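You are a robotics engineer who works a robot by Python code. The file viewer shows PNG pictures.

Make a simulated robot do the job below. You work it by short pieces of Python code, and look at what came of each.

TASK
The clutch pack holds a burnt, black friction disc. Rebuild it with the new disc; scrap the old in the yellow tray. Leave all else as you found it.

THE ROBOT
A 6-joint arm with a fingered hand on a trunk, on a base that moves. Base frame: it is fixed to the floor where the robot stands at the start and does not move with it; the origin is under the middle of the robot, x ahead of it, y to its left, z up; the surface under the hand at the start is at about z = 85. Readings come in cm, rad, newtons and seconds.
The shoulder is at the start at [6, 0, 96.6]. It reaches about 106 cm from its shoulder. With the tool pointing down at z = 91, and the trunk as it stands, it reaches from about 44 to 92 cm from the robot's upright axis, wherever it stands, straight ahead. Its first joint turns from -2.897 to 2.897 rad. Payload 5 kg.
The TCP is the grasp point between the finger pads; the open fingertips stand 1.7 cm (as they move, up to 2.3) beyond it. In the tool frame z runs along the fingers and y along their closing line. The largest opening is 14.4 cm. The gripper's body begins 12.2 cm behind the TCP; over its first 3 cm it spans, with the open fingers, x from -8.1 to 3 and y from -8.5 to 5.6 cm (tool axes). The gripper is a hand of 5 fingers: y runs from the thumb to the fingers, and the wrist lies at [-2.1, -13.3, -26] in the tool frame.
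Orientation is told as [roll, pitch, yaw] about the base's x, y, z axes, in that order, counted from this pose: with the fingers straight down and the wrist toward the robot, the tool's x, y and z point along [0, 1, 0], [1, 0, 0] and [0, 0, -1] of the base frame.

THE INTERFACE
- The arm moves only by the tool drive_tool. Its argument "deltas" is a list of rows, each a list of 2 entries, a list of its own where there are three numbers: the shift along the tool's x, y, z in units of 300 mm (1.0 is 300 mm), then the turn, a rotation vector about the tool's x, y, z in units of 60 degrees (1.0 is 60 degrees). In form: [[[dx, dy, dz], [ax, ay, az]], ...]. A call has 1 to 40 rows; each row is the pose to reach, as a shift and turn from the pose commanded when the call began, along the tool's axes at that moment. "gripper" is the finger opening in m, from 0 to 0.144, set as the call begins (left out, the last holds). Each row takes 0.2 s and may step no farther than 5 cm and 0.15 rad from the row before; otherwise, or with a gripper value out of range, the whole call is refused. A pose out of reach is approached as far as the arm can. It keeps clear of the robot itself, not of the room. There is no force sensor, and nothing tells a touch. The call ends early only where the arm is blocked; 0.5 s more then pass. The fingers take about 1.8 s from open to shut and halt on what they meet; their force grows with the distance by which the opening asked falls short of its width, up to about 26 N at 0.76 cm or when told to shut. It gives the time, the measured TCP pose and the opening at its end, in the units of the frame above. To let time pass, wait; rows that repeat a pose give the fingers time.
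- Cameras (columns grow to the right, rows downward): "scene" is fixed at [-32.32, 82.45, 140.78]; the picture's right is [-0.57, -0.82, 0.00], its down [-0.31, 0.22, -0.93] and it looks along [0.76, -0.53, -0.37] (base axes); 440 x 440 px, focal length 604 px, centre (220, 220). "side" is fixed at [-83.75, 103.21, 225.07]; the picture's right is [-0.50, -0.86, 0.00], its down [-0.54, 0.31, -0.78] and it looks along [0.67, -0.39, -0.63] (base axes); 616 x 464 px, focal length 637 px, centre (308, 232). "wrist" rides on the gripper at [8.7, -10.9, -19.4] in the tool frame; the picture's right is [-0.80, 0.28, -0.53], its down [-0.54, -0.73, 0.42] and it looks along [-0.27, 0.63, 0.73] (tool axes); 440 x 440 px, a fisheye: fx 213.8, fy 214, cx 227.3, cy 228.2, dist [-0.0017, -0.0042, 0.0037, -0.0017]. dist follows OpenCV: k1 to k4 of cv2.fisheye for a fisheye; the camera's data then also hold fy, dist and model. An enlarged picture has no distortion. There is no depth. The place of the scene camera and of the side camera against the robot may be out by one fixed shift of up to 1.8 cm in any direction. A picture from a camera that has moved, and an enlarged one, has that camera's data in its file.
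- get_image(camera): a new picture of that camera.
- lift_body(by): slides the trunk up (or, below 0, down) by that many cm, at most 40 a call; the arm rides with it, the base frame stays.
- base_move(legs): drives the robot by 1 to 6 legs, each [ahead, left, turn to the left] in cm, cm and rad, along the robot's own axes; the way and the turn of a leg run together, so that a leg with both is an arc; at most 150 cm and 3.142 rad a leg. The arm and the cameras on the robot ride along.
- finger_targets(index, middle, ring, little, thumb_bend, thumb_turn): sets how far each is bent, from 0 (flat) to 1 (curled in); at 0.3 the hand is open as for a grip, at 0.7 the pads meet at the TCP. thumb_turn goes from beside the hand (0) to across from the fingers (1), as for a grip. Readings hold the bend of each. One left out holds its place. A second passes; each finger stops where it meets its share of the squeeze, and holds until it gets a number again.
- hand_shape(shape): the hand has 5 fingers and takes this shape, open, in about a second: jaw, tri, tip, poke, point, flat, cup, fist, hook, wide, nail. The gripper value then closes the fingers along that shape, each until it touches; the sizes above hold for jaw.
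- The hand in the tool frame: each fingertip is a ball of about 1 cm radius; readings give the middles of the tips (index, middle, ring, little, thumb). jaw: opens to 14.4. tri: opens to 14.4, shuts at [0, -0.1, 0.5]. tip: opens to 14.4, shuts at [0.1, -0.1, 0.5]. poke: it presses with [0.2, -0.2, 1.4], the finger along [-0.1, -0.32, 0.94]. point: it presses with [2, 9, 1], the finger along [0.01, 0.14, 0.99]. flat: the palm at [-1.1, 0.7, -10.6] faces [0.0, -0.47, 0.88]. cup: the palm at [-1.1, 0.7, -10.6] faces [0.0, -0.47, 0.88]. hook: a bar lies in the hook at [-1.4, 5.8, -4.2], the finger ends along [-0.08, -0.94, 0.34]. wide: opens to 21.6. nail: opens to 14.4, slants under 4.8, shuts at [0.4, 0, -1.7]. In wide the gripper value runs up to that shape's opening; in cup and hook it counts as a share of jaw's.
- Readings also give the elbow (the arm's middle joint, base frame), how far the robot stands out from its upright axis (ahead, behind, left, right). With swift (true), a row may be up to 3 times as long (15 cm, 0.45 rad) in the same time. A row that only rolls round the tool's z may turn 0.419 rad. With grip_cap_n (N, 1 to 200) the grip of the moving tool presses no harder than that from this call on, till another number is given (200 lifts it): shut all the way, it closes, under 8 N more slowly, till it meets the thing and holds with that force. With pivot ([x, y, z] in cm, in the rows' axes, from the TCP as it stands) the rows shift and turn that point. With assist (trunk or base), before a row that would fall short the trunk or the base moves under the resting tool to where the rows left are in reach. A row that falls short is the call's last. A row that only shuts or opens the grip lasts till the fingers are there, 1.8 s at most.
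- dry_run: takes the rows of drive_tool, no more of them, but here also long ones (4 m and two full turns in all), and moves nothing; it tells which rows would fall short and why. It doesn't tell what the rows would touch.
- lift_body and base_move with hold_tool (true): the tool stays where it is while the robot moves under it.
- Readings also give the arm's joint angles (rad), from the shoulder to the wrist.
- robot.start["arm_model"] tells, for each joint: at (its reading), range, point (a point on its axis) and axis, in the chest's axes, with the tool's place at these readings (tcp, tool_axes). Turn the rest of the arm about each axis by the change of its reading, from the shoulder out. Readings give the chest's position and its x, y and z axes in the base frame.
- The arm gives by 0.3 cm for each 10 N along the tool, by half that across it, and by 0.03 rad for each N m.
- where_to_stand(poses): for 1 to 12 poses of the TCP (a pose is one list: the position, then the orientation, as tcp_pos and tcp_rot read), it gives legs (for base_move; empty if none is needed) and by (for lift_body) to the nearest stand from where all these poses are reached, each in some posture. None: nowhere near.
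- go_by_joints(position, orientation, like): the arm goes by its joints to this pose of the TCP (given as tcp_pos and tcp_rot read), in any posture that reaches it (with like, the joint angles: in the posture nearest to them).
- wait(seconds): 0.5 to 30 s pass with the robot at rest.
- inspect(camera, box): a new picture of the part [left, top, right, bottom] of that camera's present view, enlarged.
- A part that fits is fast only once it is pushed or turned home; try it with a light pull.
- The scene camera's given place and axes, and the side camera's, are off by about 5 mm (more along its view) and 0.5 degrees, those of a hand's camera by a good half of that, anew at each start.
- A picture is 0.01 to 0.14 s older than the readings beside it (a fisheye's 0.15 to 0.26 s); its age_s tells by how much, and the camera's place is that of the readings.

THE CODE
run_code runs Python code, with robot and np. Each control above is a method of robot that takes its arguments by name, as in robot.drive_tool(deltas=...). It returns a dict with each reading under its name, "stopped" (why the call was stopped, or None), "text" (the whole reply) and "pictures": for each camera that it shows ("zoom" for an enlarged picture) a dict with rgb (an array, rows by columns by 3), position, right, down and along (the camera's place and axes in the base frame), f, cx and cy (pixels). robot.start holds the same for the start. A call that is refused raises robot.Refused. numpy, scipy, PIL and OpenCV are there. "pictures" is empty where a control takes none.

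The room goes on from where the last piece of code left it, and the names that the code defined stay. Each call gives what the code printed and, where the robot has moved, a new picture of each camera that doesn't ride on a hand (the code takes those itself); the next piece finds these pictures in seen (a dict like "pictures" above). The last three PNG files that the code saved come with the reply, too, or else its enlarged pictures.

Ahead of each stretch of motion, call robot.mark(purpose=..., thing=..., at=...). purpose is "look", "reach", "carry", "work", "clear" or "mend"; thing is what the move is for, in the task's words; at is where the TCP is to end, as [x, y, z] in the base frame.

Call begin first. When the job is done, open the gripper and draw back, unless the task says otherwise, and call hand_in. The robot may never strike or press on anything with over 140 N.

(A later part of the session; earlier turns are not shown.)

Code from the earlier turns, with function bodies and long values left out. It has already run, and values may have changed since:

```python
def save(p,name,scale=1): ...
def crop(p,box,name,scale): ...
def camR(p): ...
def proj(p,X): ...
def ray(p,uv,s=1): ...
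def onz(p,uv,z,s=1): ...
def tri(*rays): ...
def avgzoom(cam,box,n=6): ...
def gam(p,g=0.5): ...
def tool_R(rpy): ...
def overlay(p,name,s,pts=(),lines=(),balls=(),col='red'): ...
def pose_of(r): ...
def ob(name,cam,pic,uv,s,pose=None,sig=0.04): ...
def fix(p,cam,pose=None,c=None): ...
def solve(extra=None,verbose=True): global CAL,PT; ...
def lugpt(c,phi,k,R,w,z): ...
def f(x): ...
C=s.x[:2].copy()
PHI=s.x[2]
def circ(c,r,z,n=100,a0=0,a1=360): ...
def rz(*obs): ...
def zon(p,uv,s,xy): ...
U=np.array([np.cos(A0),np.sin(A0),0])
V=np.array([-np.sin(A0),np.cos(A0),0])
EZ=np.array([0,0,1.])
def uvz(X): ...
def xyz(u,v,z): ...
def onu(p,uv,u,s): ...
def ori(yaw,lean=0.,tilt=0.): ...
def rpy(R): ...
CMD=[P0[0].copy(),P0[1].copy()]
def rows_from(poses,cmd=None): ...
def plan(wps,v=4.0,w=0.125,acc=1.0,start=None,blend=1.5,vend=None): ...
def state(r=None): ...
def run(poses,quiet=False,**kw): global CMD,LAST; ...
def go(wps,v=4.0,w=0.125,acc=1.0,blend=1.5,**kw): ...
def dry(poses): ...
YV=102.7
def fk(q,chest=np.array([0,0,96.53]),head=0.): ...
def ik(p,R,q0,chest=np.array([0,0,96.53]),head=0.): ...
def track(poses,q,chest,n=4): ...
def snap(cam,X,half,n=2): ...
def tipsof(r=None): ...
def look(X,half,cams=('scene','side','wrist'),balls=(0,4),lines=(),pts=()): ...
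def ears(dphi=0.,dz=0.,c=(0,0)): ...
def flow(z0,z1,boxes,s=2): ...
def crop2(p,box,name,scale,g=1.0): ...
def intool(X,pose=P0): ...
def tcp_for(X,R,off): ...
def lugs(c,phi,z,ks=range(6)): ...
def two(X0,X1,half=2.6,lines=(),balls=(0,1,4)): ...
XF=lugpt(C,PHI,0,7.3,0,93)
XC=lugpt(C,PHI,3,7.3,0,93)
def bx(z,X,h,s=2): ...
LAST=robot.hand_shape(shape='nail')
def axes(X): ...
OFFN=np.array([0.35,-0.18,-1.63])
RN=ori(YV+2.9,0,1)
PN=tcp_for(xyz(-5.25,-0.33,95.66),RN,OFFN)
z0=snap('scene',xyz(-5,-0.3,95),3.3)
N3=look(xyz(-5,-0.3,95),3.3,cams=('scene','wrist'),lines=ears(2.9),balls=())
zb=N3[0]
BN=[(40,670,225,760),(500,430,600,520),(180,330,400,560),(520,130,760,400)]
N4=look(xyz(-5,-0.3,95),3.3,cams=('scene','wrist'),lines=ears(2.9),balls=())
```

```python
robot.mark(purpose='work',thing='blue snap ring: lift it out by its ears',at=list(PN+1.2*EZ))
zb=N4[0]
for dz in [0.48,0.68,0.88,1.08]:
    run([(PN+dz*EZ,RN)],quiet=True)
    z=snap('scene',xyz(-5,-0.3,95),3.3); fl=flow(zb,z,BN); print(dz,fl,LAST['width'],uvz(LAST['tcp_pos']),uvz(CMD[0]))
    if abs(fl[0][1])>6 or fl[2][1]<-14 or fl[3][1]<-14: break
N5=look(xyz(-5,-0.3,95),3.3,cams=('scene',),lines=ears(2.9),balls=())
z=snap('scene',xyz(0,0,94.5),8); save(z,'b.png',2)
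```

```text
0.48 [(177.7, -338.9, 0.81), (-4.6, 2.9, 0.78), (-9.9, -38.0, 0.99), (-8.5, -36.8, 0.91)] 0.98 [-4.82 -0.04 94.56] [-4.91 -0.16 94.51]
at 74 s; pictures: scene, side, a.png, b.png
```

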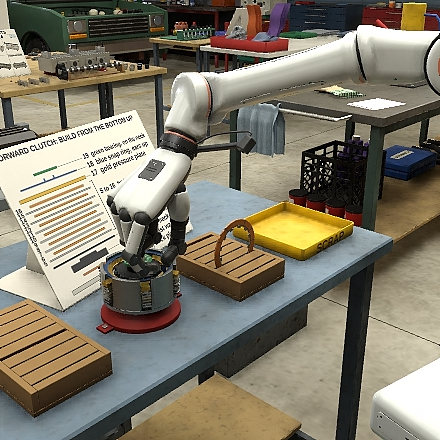

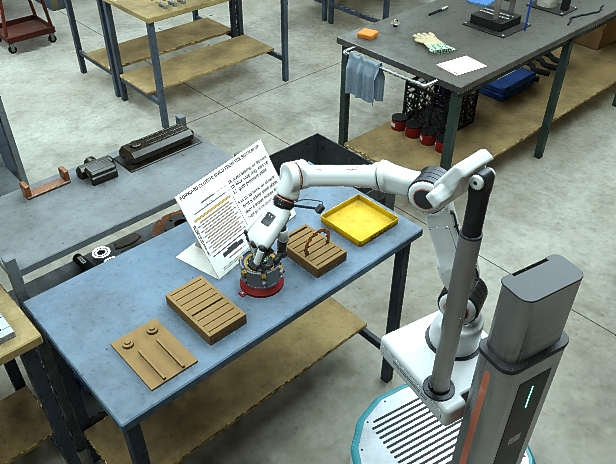

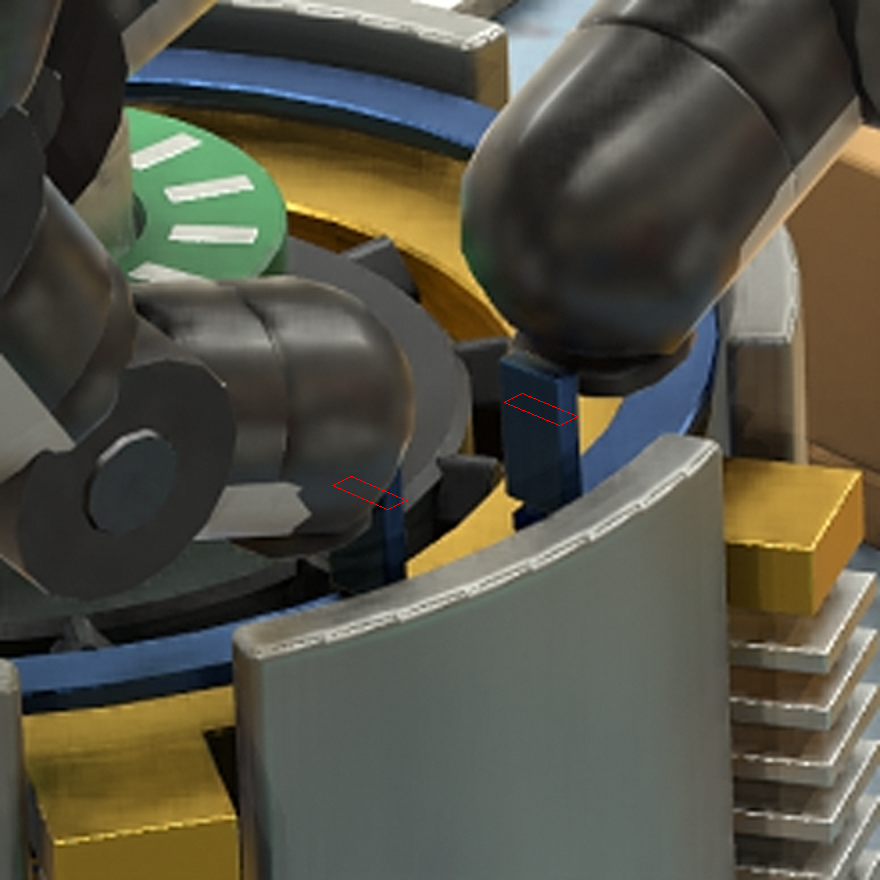

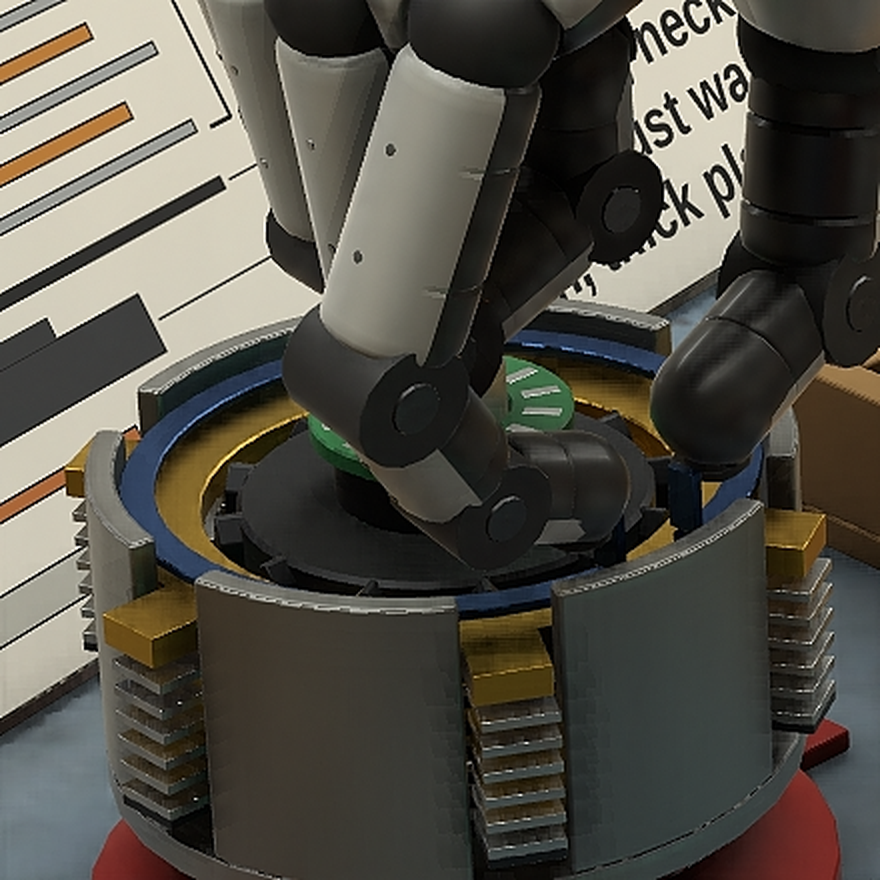

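```python
PSEAT=PN+0.22*EZ
robot.mark(purpose='carry',thing='blue snap ring',at=list(PSEAT+7.3*U+21*V-4.6*EZ))
go([(PN+1.6*EZ,RN,0.6),(PN+5.2*EZ,RN,1.6)],acc=0.5,blend=0)
def ringlines(c,z,rs=(5.18,5.78)): return [circ(c,r,z) for r in rs]
R1=look(xyz(0,0,98),8,lines=ringlines(C,93.77+4.98),balls=())
print(proj(fix(robot.start['pictures']['scene'],'scene'),[xyz(2,21,90),xyz(-6,29,90),xyz(-6,13,90)]))
```

```text
t 75.3 tcp uvz [-4.84 -0.15 99.38] err [-0.07 -0.01 -0.15] rot err deg [-0.13 -0.24  0.35] w 0.98 stopped None
 tips uvz [[-5.39, 1.54, 100.83], [-3.58, -0.28, 107.65], [-1.32, -0.47, 108.64], [0.38, -0.54, 109.35], [-5.07, -2.0, 101.15]]
 tool [[0.48, 1.69, -1.47], [-1.22, -0.31, -8.27], [-3.46, -0.62, -9.27], [-5.15, -0.78, -9.98], [0.33, -1.87, -1.74]] [0.73, 1.0, 1.0, 1.0, 0.52, 1.0] q [-0.553, 0.262, 0.0, 1.503, 0.213, 1.482, -1.883]
[[ 24.28 330.91]
 [  2.03 377.21]
 [ 99.33 329.65]]
at 75 s; pictures: scene, side, a.png, b.png, c.png
```

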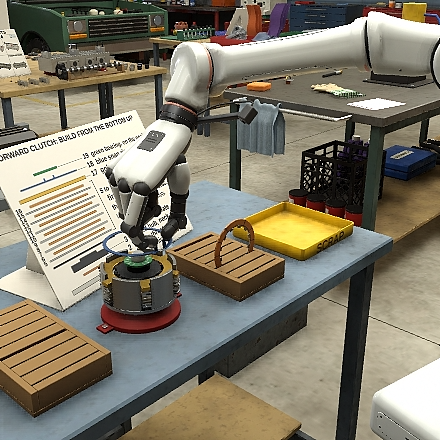

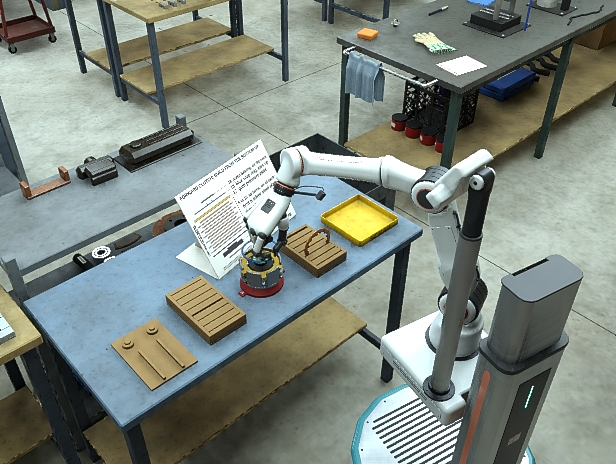

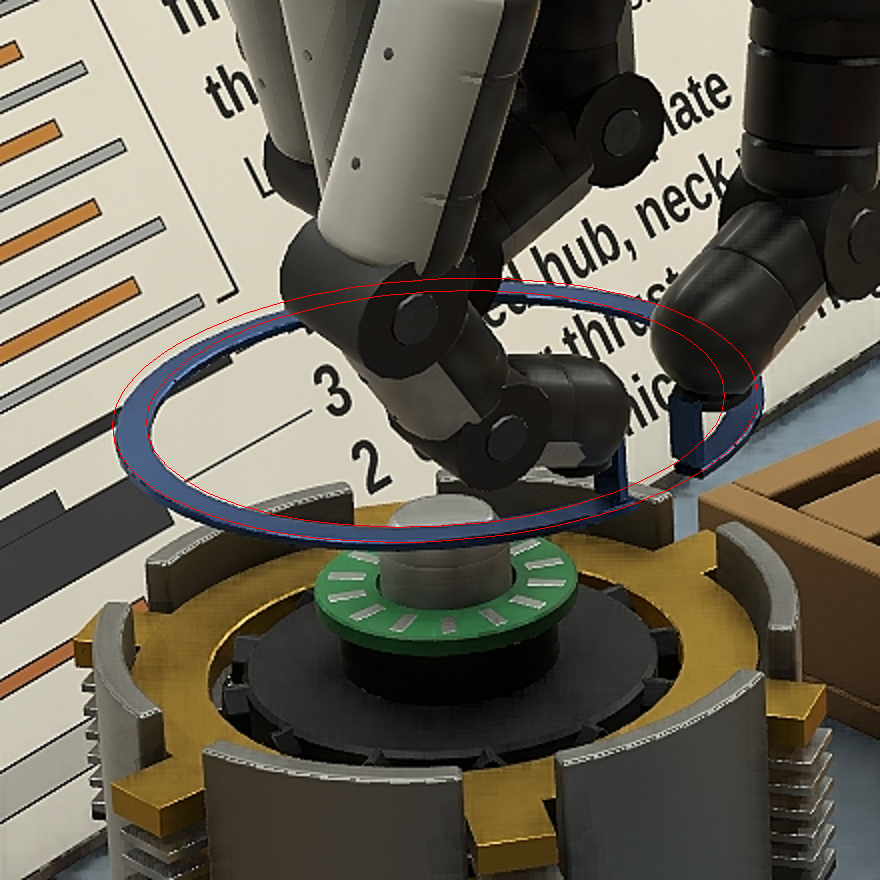

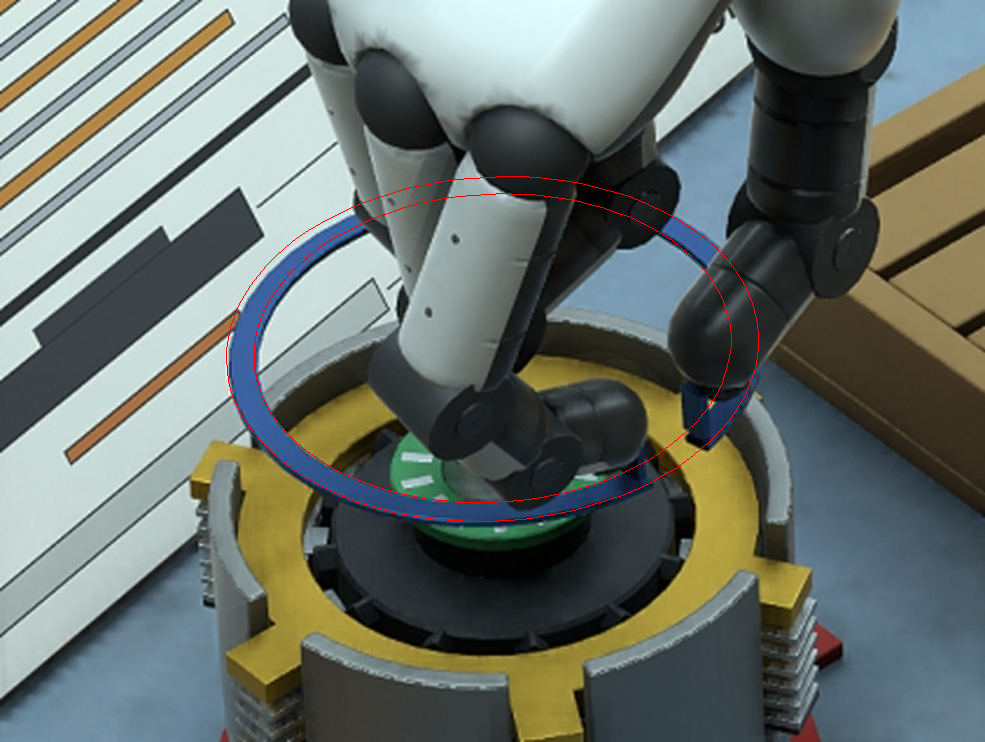

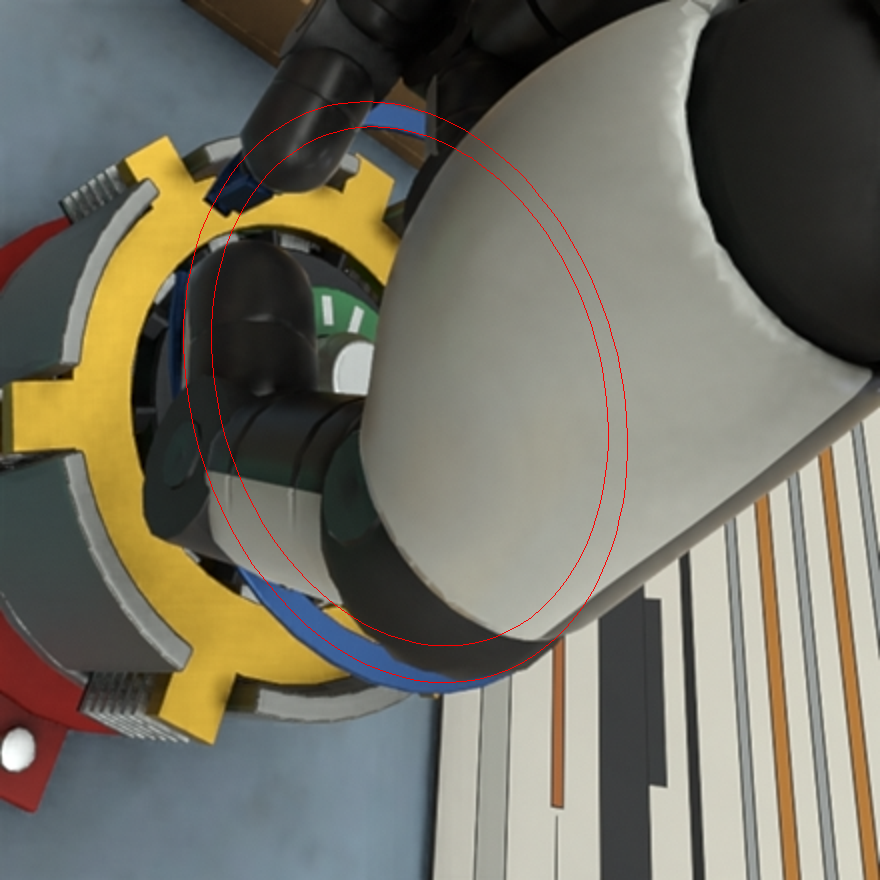

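```python
DR=7.3*U+21*V; PR=PSEAT+DR-4.62*EZ
go([(PN+5.2*EZ+DR*0.75,RN),(PR+3*EZ,RN),(PR,RN,1.0)],v=3.5,acc=0.7)
CR=(np.r_[C,0]+DR)[:2]
R2=look(xyz(5,21,90),7,lines=ringlines(CR,89.14),balls=())
```

```text
t 78.8 tcp uvz [ 2.47 20.9  89.88] err [-0.08 -0.07 -0.25] rot err deg [-0.07 -0.18  0.24] w 0.98 stopped None
 tips uvz [[1.98, 22.55, 91.25], [3.72, 20.79, 98.15], [5.98, 20.6, 99.15], [7.68, 20.54, 99.86], [2.24, 19.05, 91.65]]
 tool [[0.42, 1.64, -1.4], [-1.22, -0.31, -8.27], [-3.46, -0.62, -9.27], [-5.15, -0.78, -9.98], [0.33, -1.87, -1.74]] [0.73, 1.0, 1.0, 1.0, 0.52, 1.0] q [-0.805, 0.831, 0.0, 0.866, 0.202, 1.367, -1.587]
at 79 s; pictures: scene, side, a.png, b.png, c.png
```

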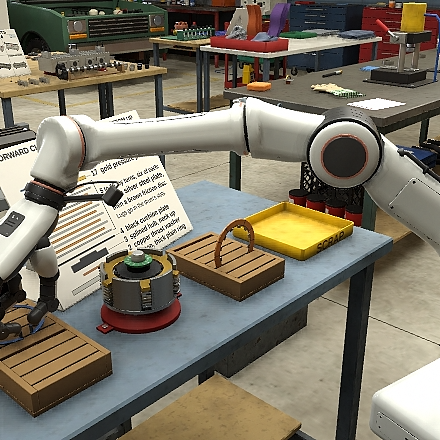

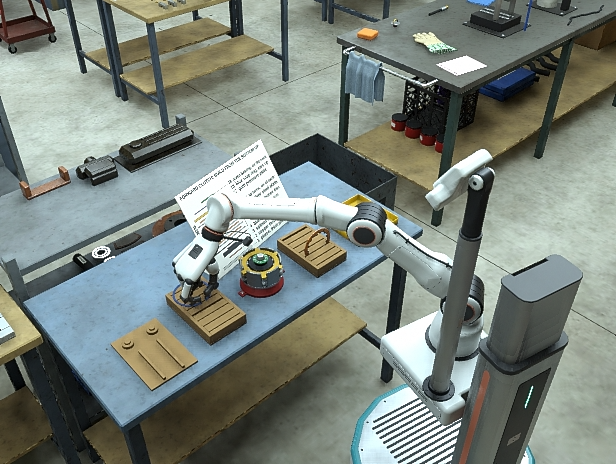

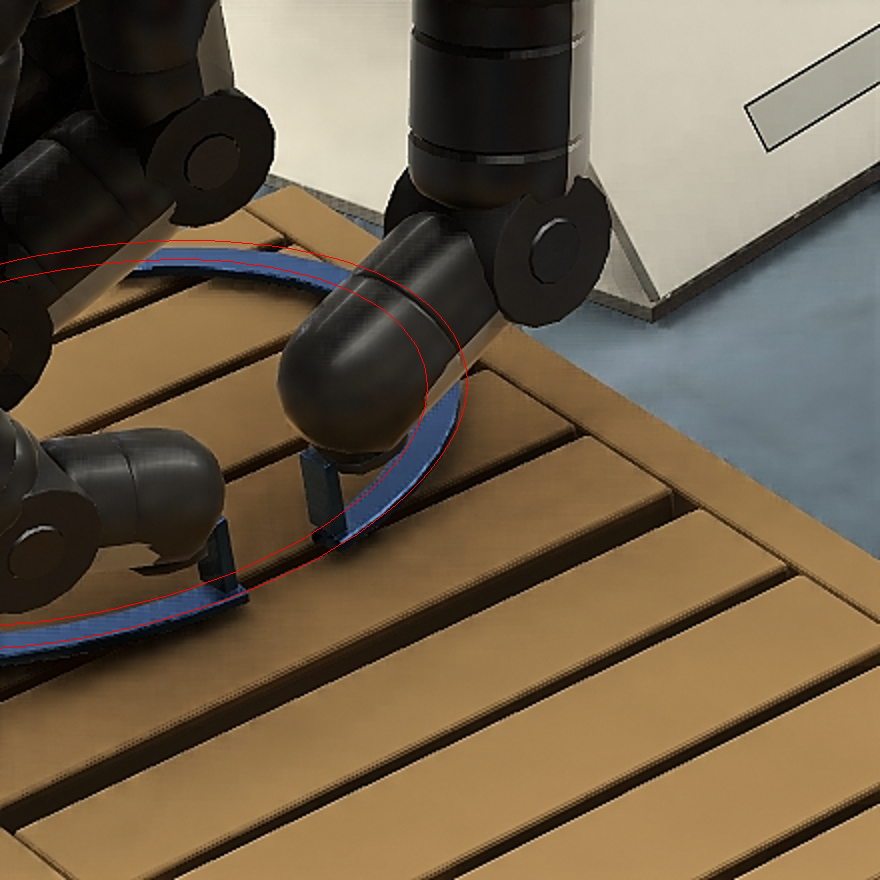

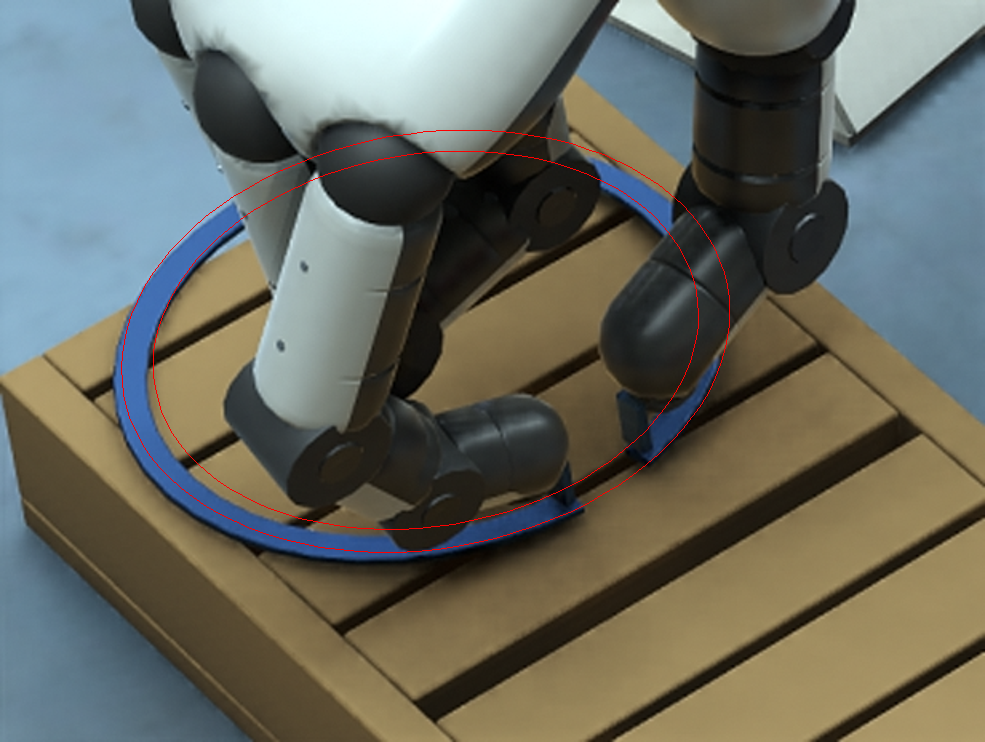

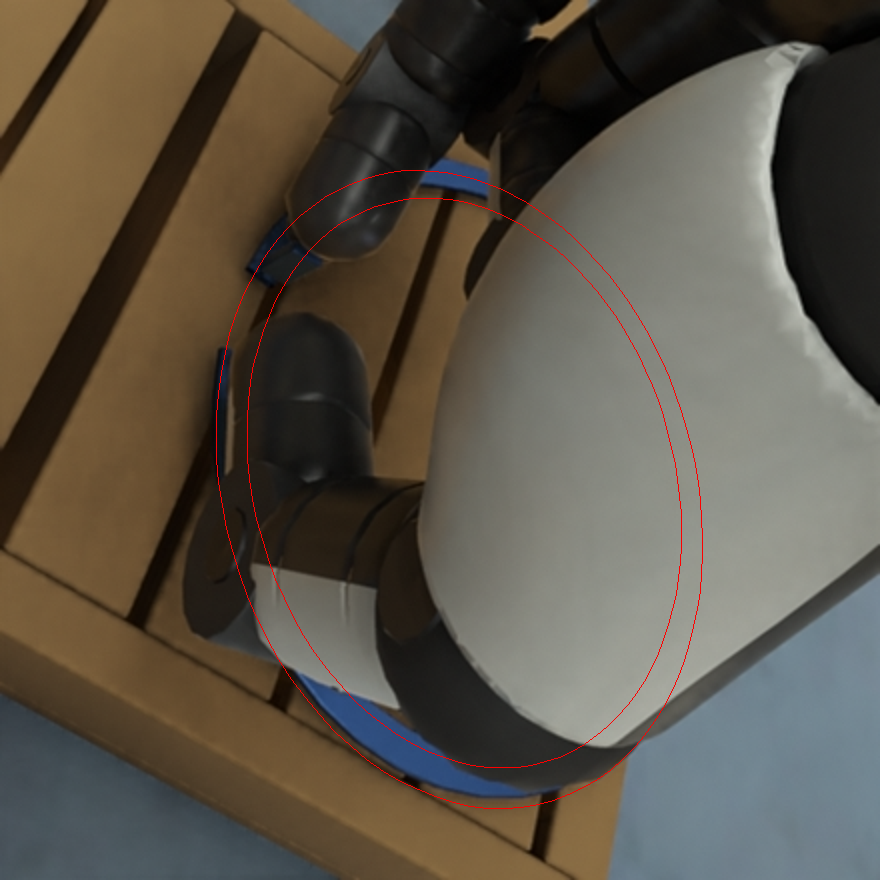

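```python
robot.mark(purpose='clear',thing='blue snap ring',at=list(PR+4*EZ))
run([(PR,RN)],gripper=0.024,quiet=True)
RREL=[snap('scene',xyz(2.1,20.7,90.3),3.0),snap('side',xyz(2.1,20.7,90.3),3.0)]
RG=ori(PHI-3.1,-2,-0.7); OFFG=np.array([0.435,-0.03,0.52])
robot.mark(purpose='reach',thing='gold pressure plate, by its lugs',at=list(tcp_for(xyz(0,0,93.3),RG,OFFG)))
go([(PR+5*EZ,RN,2.5),(xyz(0,12,101),ori(75,0,0)),(tcp_for(xyz(0,0,100.5),RG,OFFG),RG)],acc=0.9,grip_cap_n=12,quiet=True)
LAST=robot.hand_shape(shape='jaw')
LAST=robot.finger_targets(index=0.27,middle=0.22,ring=0.22,little=0.22,thumb_bend=0.26); state()
zr=snap('side',xyz(-10,41,86),6.5,n=4); save(zr,'a.png',1.6)
zq=snap('scene',xyz(3,21,89.5),5,n=3); overlay(zq,'b.png',2,lines=ringlines(CR,89.14))
zw=snap('scene',xyz(0,0,97),10.5); T=tipsof(); overlay(zw,'c.png',2,balls=[(T[0],1),(T[4],1)])
```

```text
t 86.5 tcp uvz [  0.26  -0.5  101.16] err [-0.03  0.11 -0.16] rot err deg [-0.15 -0.09  0.24] w 15.81 stopped None
 tips uvz [[7.56, 4.15, 100.94], [9.95, 2.64, 100.92], [10.99, 0.35, 101.62], [10.96, -2.45, 104.21], [-7.53, -4.57, 100.97]]
 tool [[0.85, 8.61, 0.36], [-1.57, 10.06, 0.3], [-4.06, 9.97, -0.49], [-6.44, 8.71, -3.19], [-0.13, -8.79, 0.08]] [0.28, 0.22, 0.22, 0.24, 0.27, 0.97] q [-0.682, 0.079, 0.0, 1.698, -0.162, 0.822, -0.237]
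at 86 s; pictures: scene, side, a.png, b.png, c.png
```

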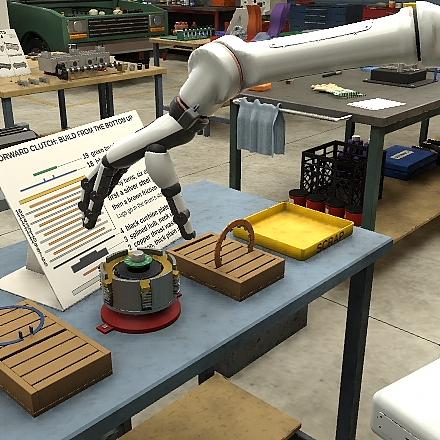

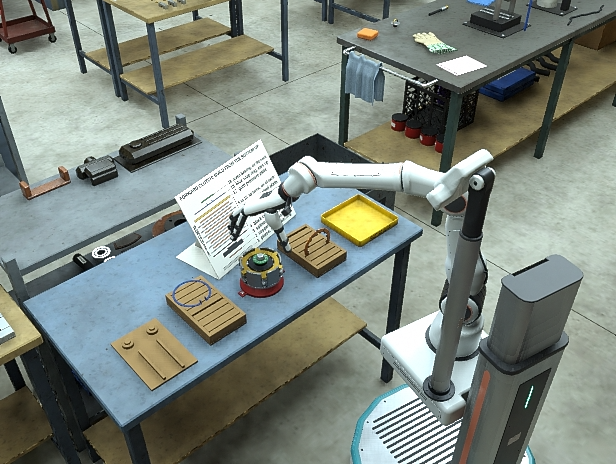

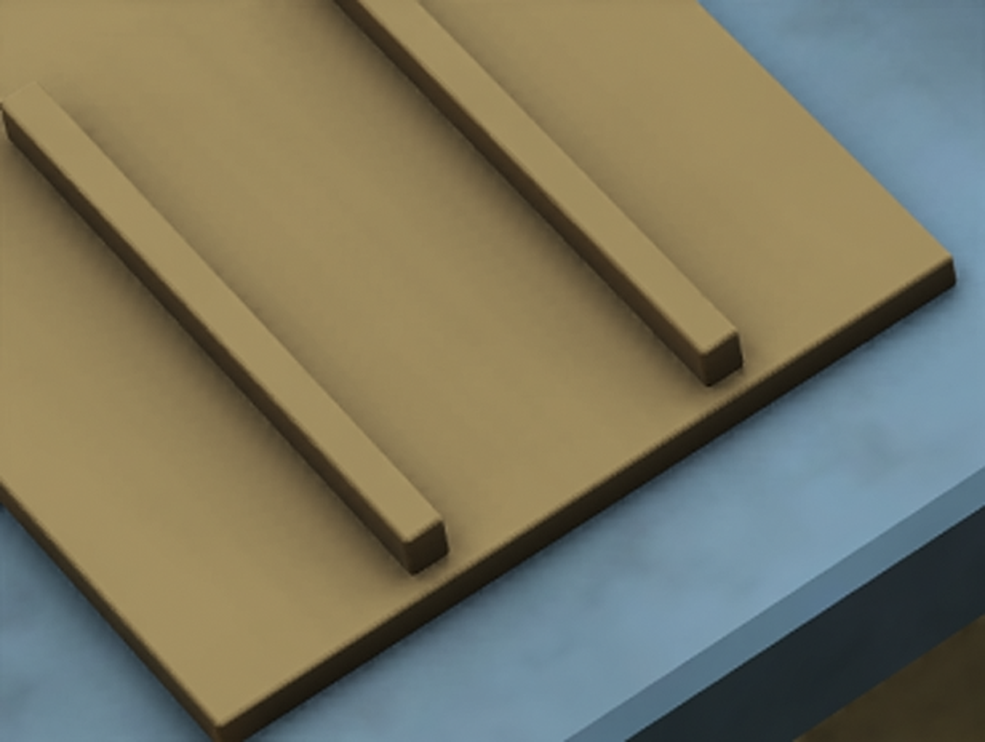

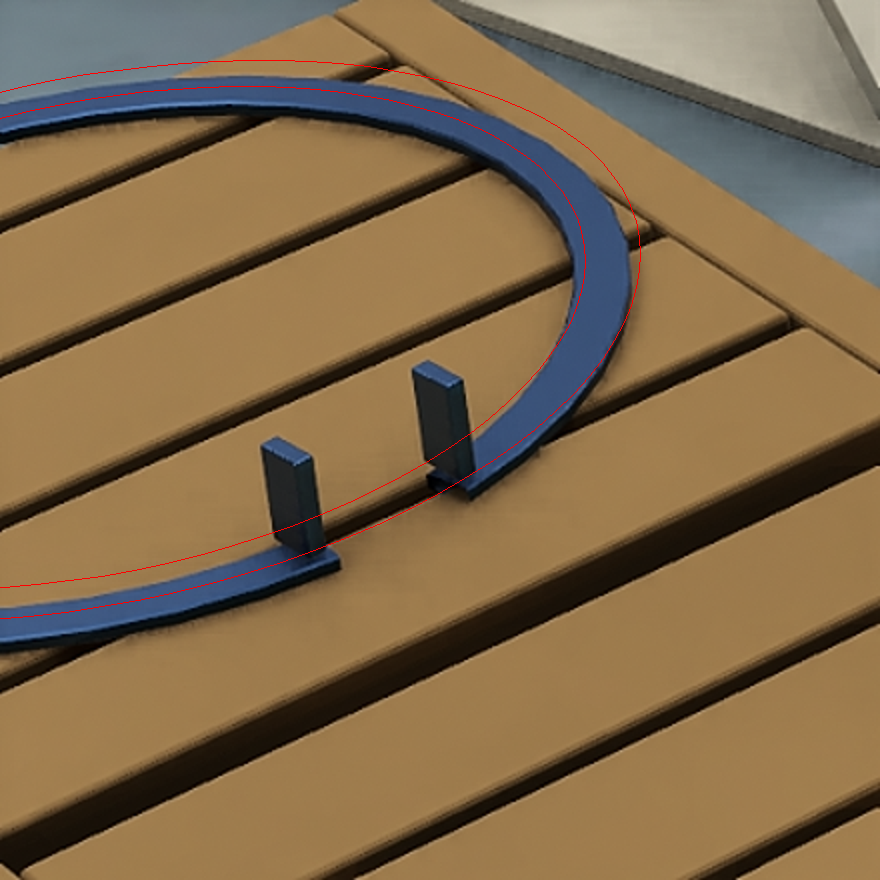

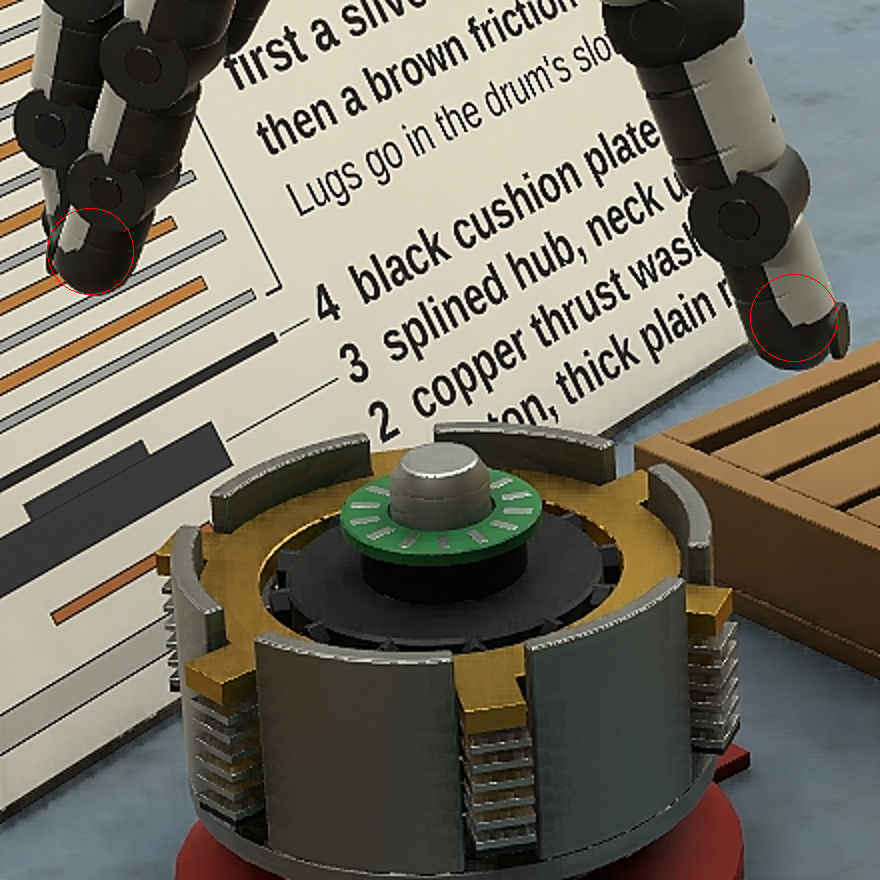

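```python
b=onz(zr,(957,283),85.08,1.6); zb_top=zon(zr,(952,256),1.6,b); print('board',uvz(b),zb_top)
for bot,top in [((415,575),(408,541)),((710,387),(704,353)),((449,554),(444,520)),((744,367),(739,332))]:
    b=onz(zr,bot,zb_top,1.6); print(uvz(b),zon(zr,top,1.6,b))
print(uvz(onz(zr,(2,103),zon(zr,(408,541),1.6,onz(zr,(415,575),zb_top,1.6)),1.6)))
def grip_pose(c,z,R=None): R=RG if R is None else R; return tcp_for(np.r_[c[:2],z-0.12],R,OFFG)
PG=grip_pose(C,93.25)
go([(PG+1.5*EZ,RG,2.5),(PG,RG,1.0)],acc=0.6,blend=0)
z0=two(XF,XC,balls=(0,4))
LAST=robot.finger_targets(index=0.40,thumb_bend=0.42); state()
G2=two(XF,XC,balls=(0,4))
z=snap('wrist',xyz(0,0,93),10); save(z,'c.png',2)
```

```text
board [-13.1   33.51  85.08] 85.81388208763121
[-12.69  44.3   85.81] 86.72543094689007
[-12.67  38.3   85.81] 86.72632475357673
[-12.7   43.63  85.81] 86.7132660191283
[-12.7   37.62  85.81] 86.74728575902998
[ 0.39 44.35 86.73]
t 88.3 tcp uvz [ 0.28 -0.34 93.56] err [-0.05 -0.06  0.07] rot err deg [-0.1  -0.19  0.13] w 15.85 stopped None
 tips uvz [[7.57, 4.33, 93.32], [10.08, 2.98, 93.33], [11.01, 0.53, 94.0], [10.98, -2.26, 96.59], [-7.5, -4.41, 93.32]]
 tool [[0.85, 8.61, 0.36], [-1.48, 10.24, 0.28], [-4.06, 9.97, -0.49], [-6.44, 8.71, -3.19], [-0.12, -8.78, 0.15]] [0.28, 0.22, 0.22, 0.23, 0.24, 0.97] q [-0.686, 0.12, 0.0, 1.834, -0.093, 0.613, -0.192]
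t 89.5 tcp uvz [ 0.3  -0.31 93.5 ] err [-0.08 -0.08  0.13] rot err deg [-0.18 -0.04  0.24] w 15.8 stopped None
 tips uvz [[7.64, 4.53, 93.5], [10.11, 2.99, 93.3], [11.03, 0.54, 93.96], [11.0, -2.26, 96.56], [-7.21, -3.97, 93.31]]
 tool [[1.01, 8.73, 0.15], [-1.48, 10.24, 0.28], [-4.06, 9.97, -0.49], [-6.44, 8.71, -3.19], [0.11, -8.36, 0.09]] [0.27, 0.22, 0.22, 0.23, 0.17, 0.97] q [-0.686, 0.12, 0.0, 1.834, -0.094, 0.613, -0.192]
at 90 s; pictures: scene, side, a.png, b.png, c.png
```

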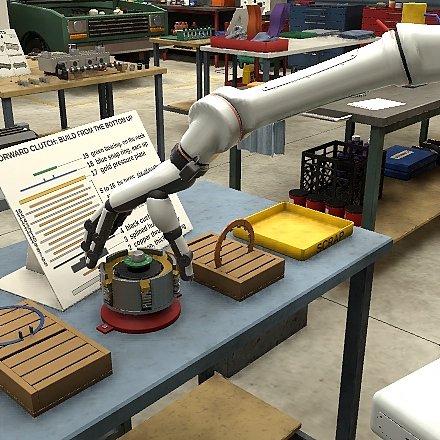

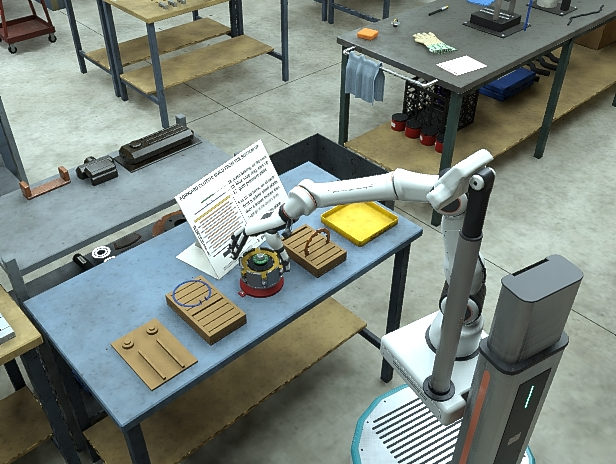

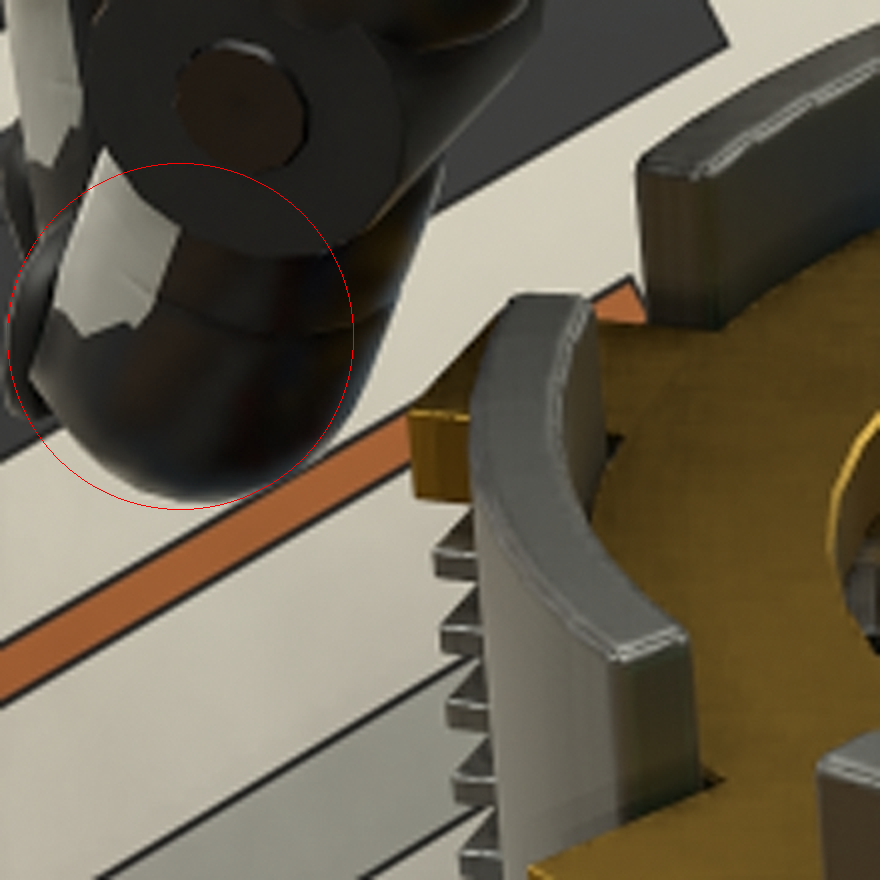

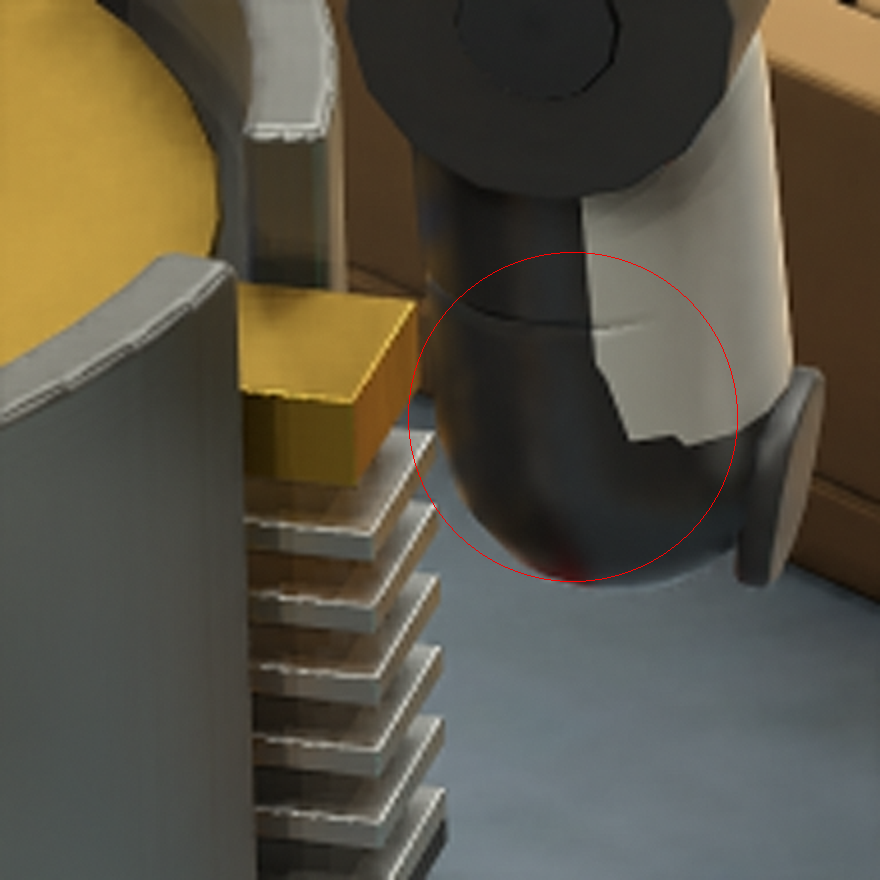

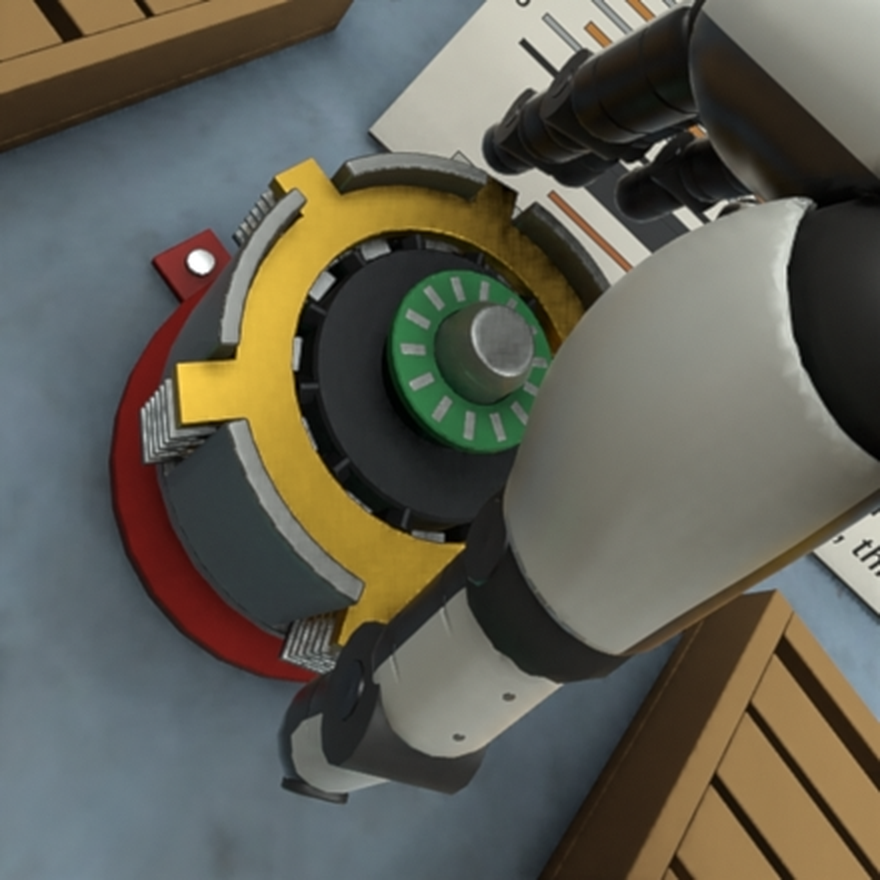

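```python
print(LAST['text'])
LAST=robot.wait(seconds=1.0); state()
G2=two(XF,XC,balls=(0,4))
```

```text
t: 89.5
tcp_pos: [51.58, 41.44, 93.5]
tcp_rot: [0.038, -0.013, 0.687]
width: 15.8
shape: fingers
bend: [0.27, 0.22, 0.22, 0.23, 0.17, 0.97]
fingertips: [[1.01, 8.73, 0.15], [-1.48, 10.24, 0.28], [-4.06, 9.97, -0.49], [-6.44, 8.71, -3.19], [0.11, -8.36, 0.09]]
joint angles: [-0.686, 0.12, 0.0, 1.834, -0.094, 0.613, -0.192]
elbow: [12.31, 5.15, 130.96]
trunk travel left (down, up): [-37.5, 21.5]
robot x, y, heading: [-0.03, -0.09, 0.003]
stands out: [63.8, 31.9, 49.3, 31.9]
chest position: [0.12, 0.1, 96.52]
chest axes: [[1.0, 0.0, -0.0007], [0.0, 1.0, -0.0013], [0.0007, 0.0013, 1.0]]
t 90.5 tcp uvz [ 0.3  -0.31 93.5 ] err [-0.08 -0.08  0.13] rot err deg [-0.15 -0.09  0.24] w 16.0 stopped None
 tips uvz [[7.64, 4.53, 93.49], [10.11, 2.99, 93.29], [11.04, 0.54, 93.96], [11.0, -2.26, 96.55], [-7.34, -4.1, 93.26]]
 tool [[1.01, 8.73, 0.15], [-1.48, 10.24, 0.28], [-4.06, 9.97, -0.49], [-6.44, 8.71, -3.19], [0.05, -8.53, 0.14]] [0.27, 0.22, 0.22, 0.23, 0.15, 0.97] q [-0.686, 0.12, 0.0, 1.834, -0.094, 0.613, -0.192]
at 91 s; pictures: scene, side, a.png, b.png
```

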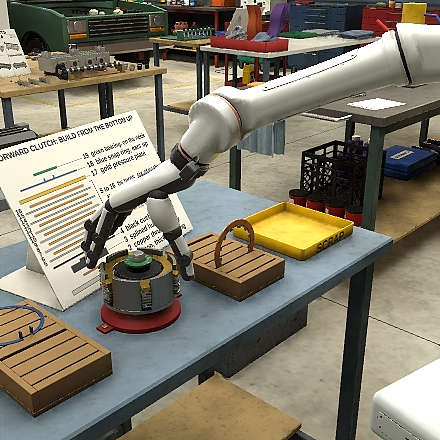

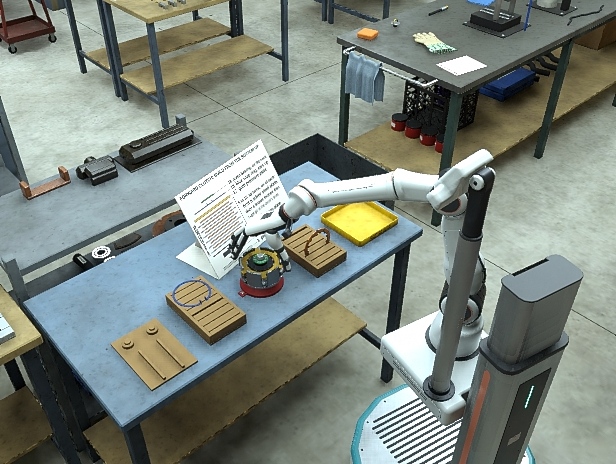

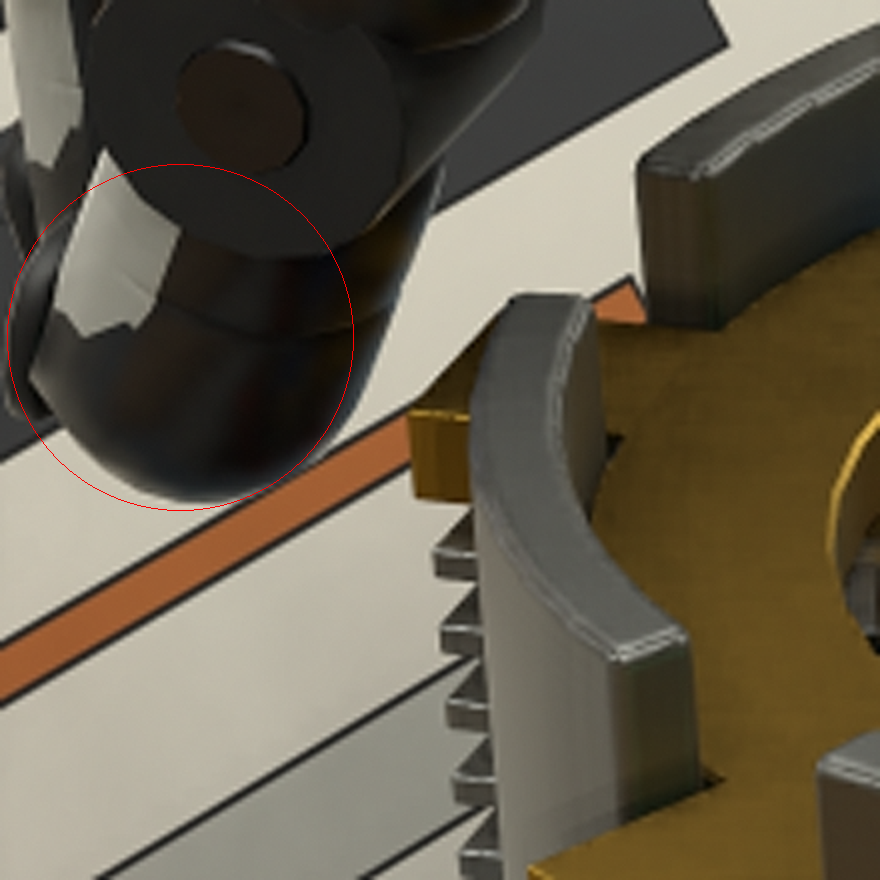

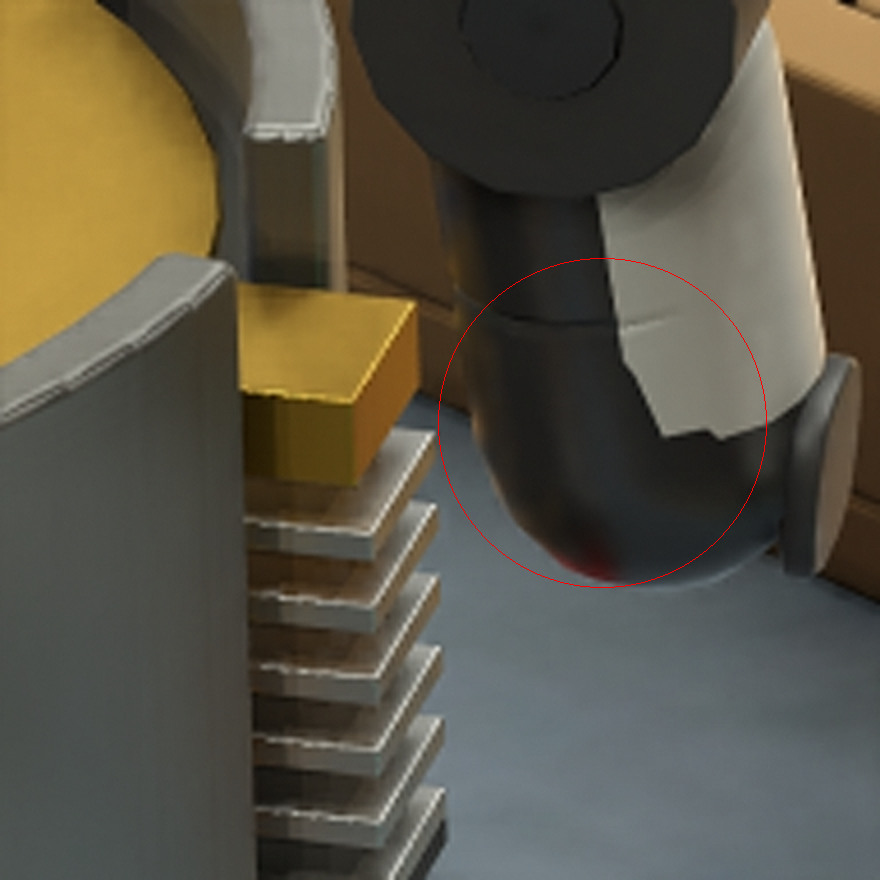

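```python
run([(PG,RG)],grip_cap_n=200)
LAST=robot.finger_targets(index=0.36,thumb_bend=0.37); state()
G2=two(XF,XC,balls=(0,4))
```

```text
t 91.2 tcp uvz [ 0.3  -0.31 93.5 ] err [-0.08 -0.08  0.13] rot err deg [-0.15 -0.09  0.24] w 15.12 stopped None
 tips uvz [[7.46, 4.43, 93.33], [10.11, 2.99, 93.29], [11.04, 0.54, 93.96], [11.0, -2.26, 96.55], [-6.92, -3.79, 93.25]]
 tool [[1.0, 8.52, 0.31], [-1.48, 10.24, 0.28], [-4.06, 9.97, -0.49], [-6.44, 8.71, -3.19], [0.14, -8.02, 0.16]] [0.29, 0.22, 0.22, 0.23, 0.21, 0.97] q [-0.686, 0.12, 0.0, 1.834, -0.094, 0.613, -0.192]
t 92.5 tcp uvz [ 0.31 -0.29 93.48] err [-0.08 -0.1   0.15] rot err deg [-0.02 -0.09  0.19] w 14.67 stopped None
 tips uvz [[7.09, 4.03, 93.2], [10.11, 3.02, 93.26], [11.04, 0.57, 93.93], [11.01, -2.22, 96.53], [-7.11, -3.99, 93.13]]
 tool [[0.78, 8.0, 0.4], [-1.48, 10.24, 0.28], [-4.06, 9.97, -0.49], [-6.44, 8.71, -3.19], [0.04, -8.29, 0.26]] [0.32, 0.22, 0.22, 0.23, 0.23, 0.97] q [-0.686, 0.12, 0.0, 1.834, -0.093, 0.614, -0.194]
at 93 s; pictures: scene, side, a.png, b.png
```

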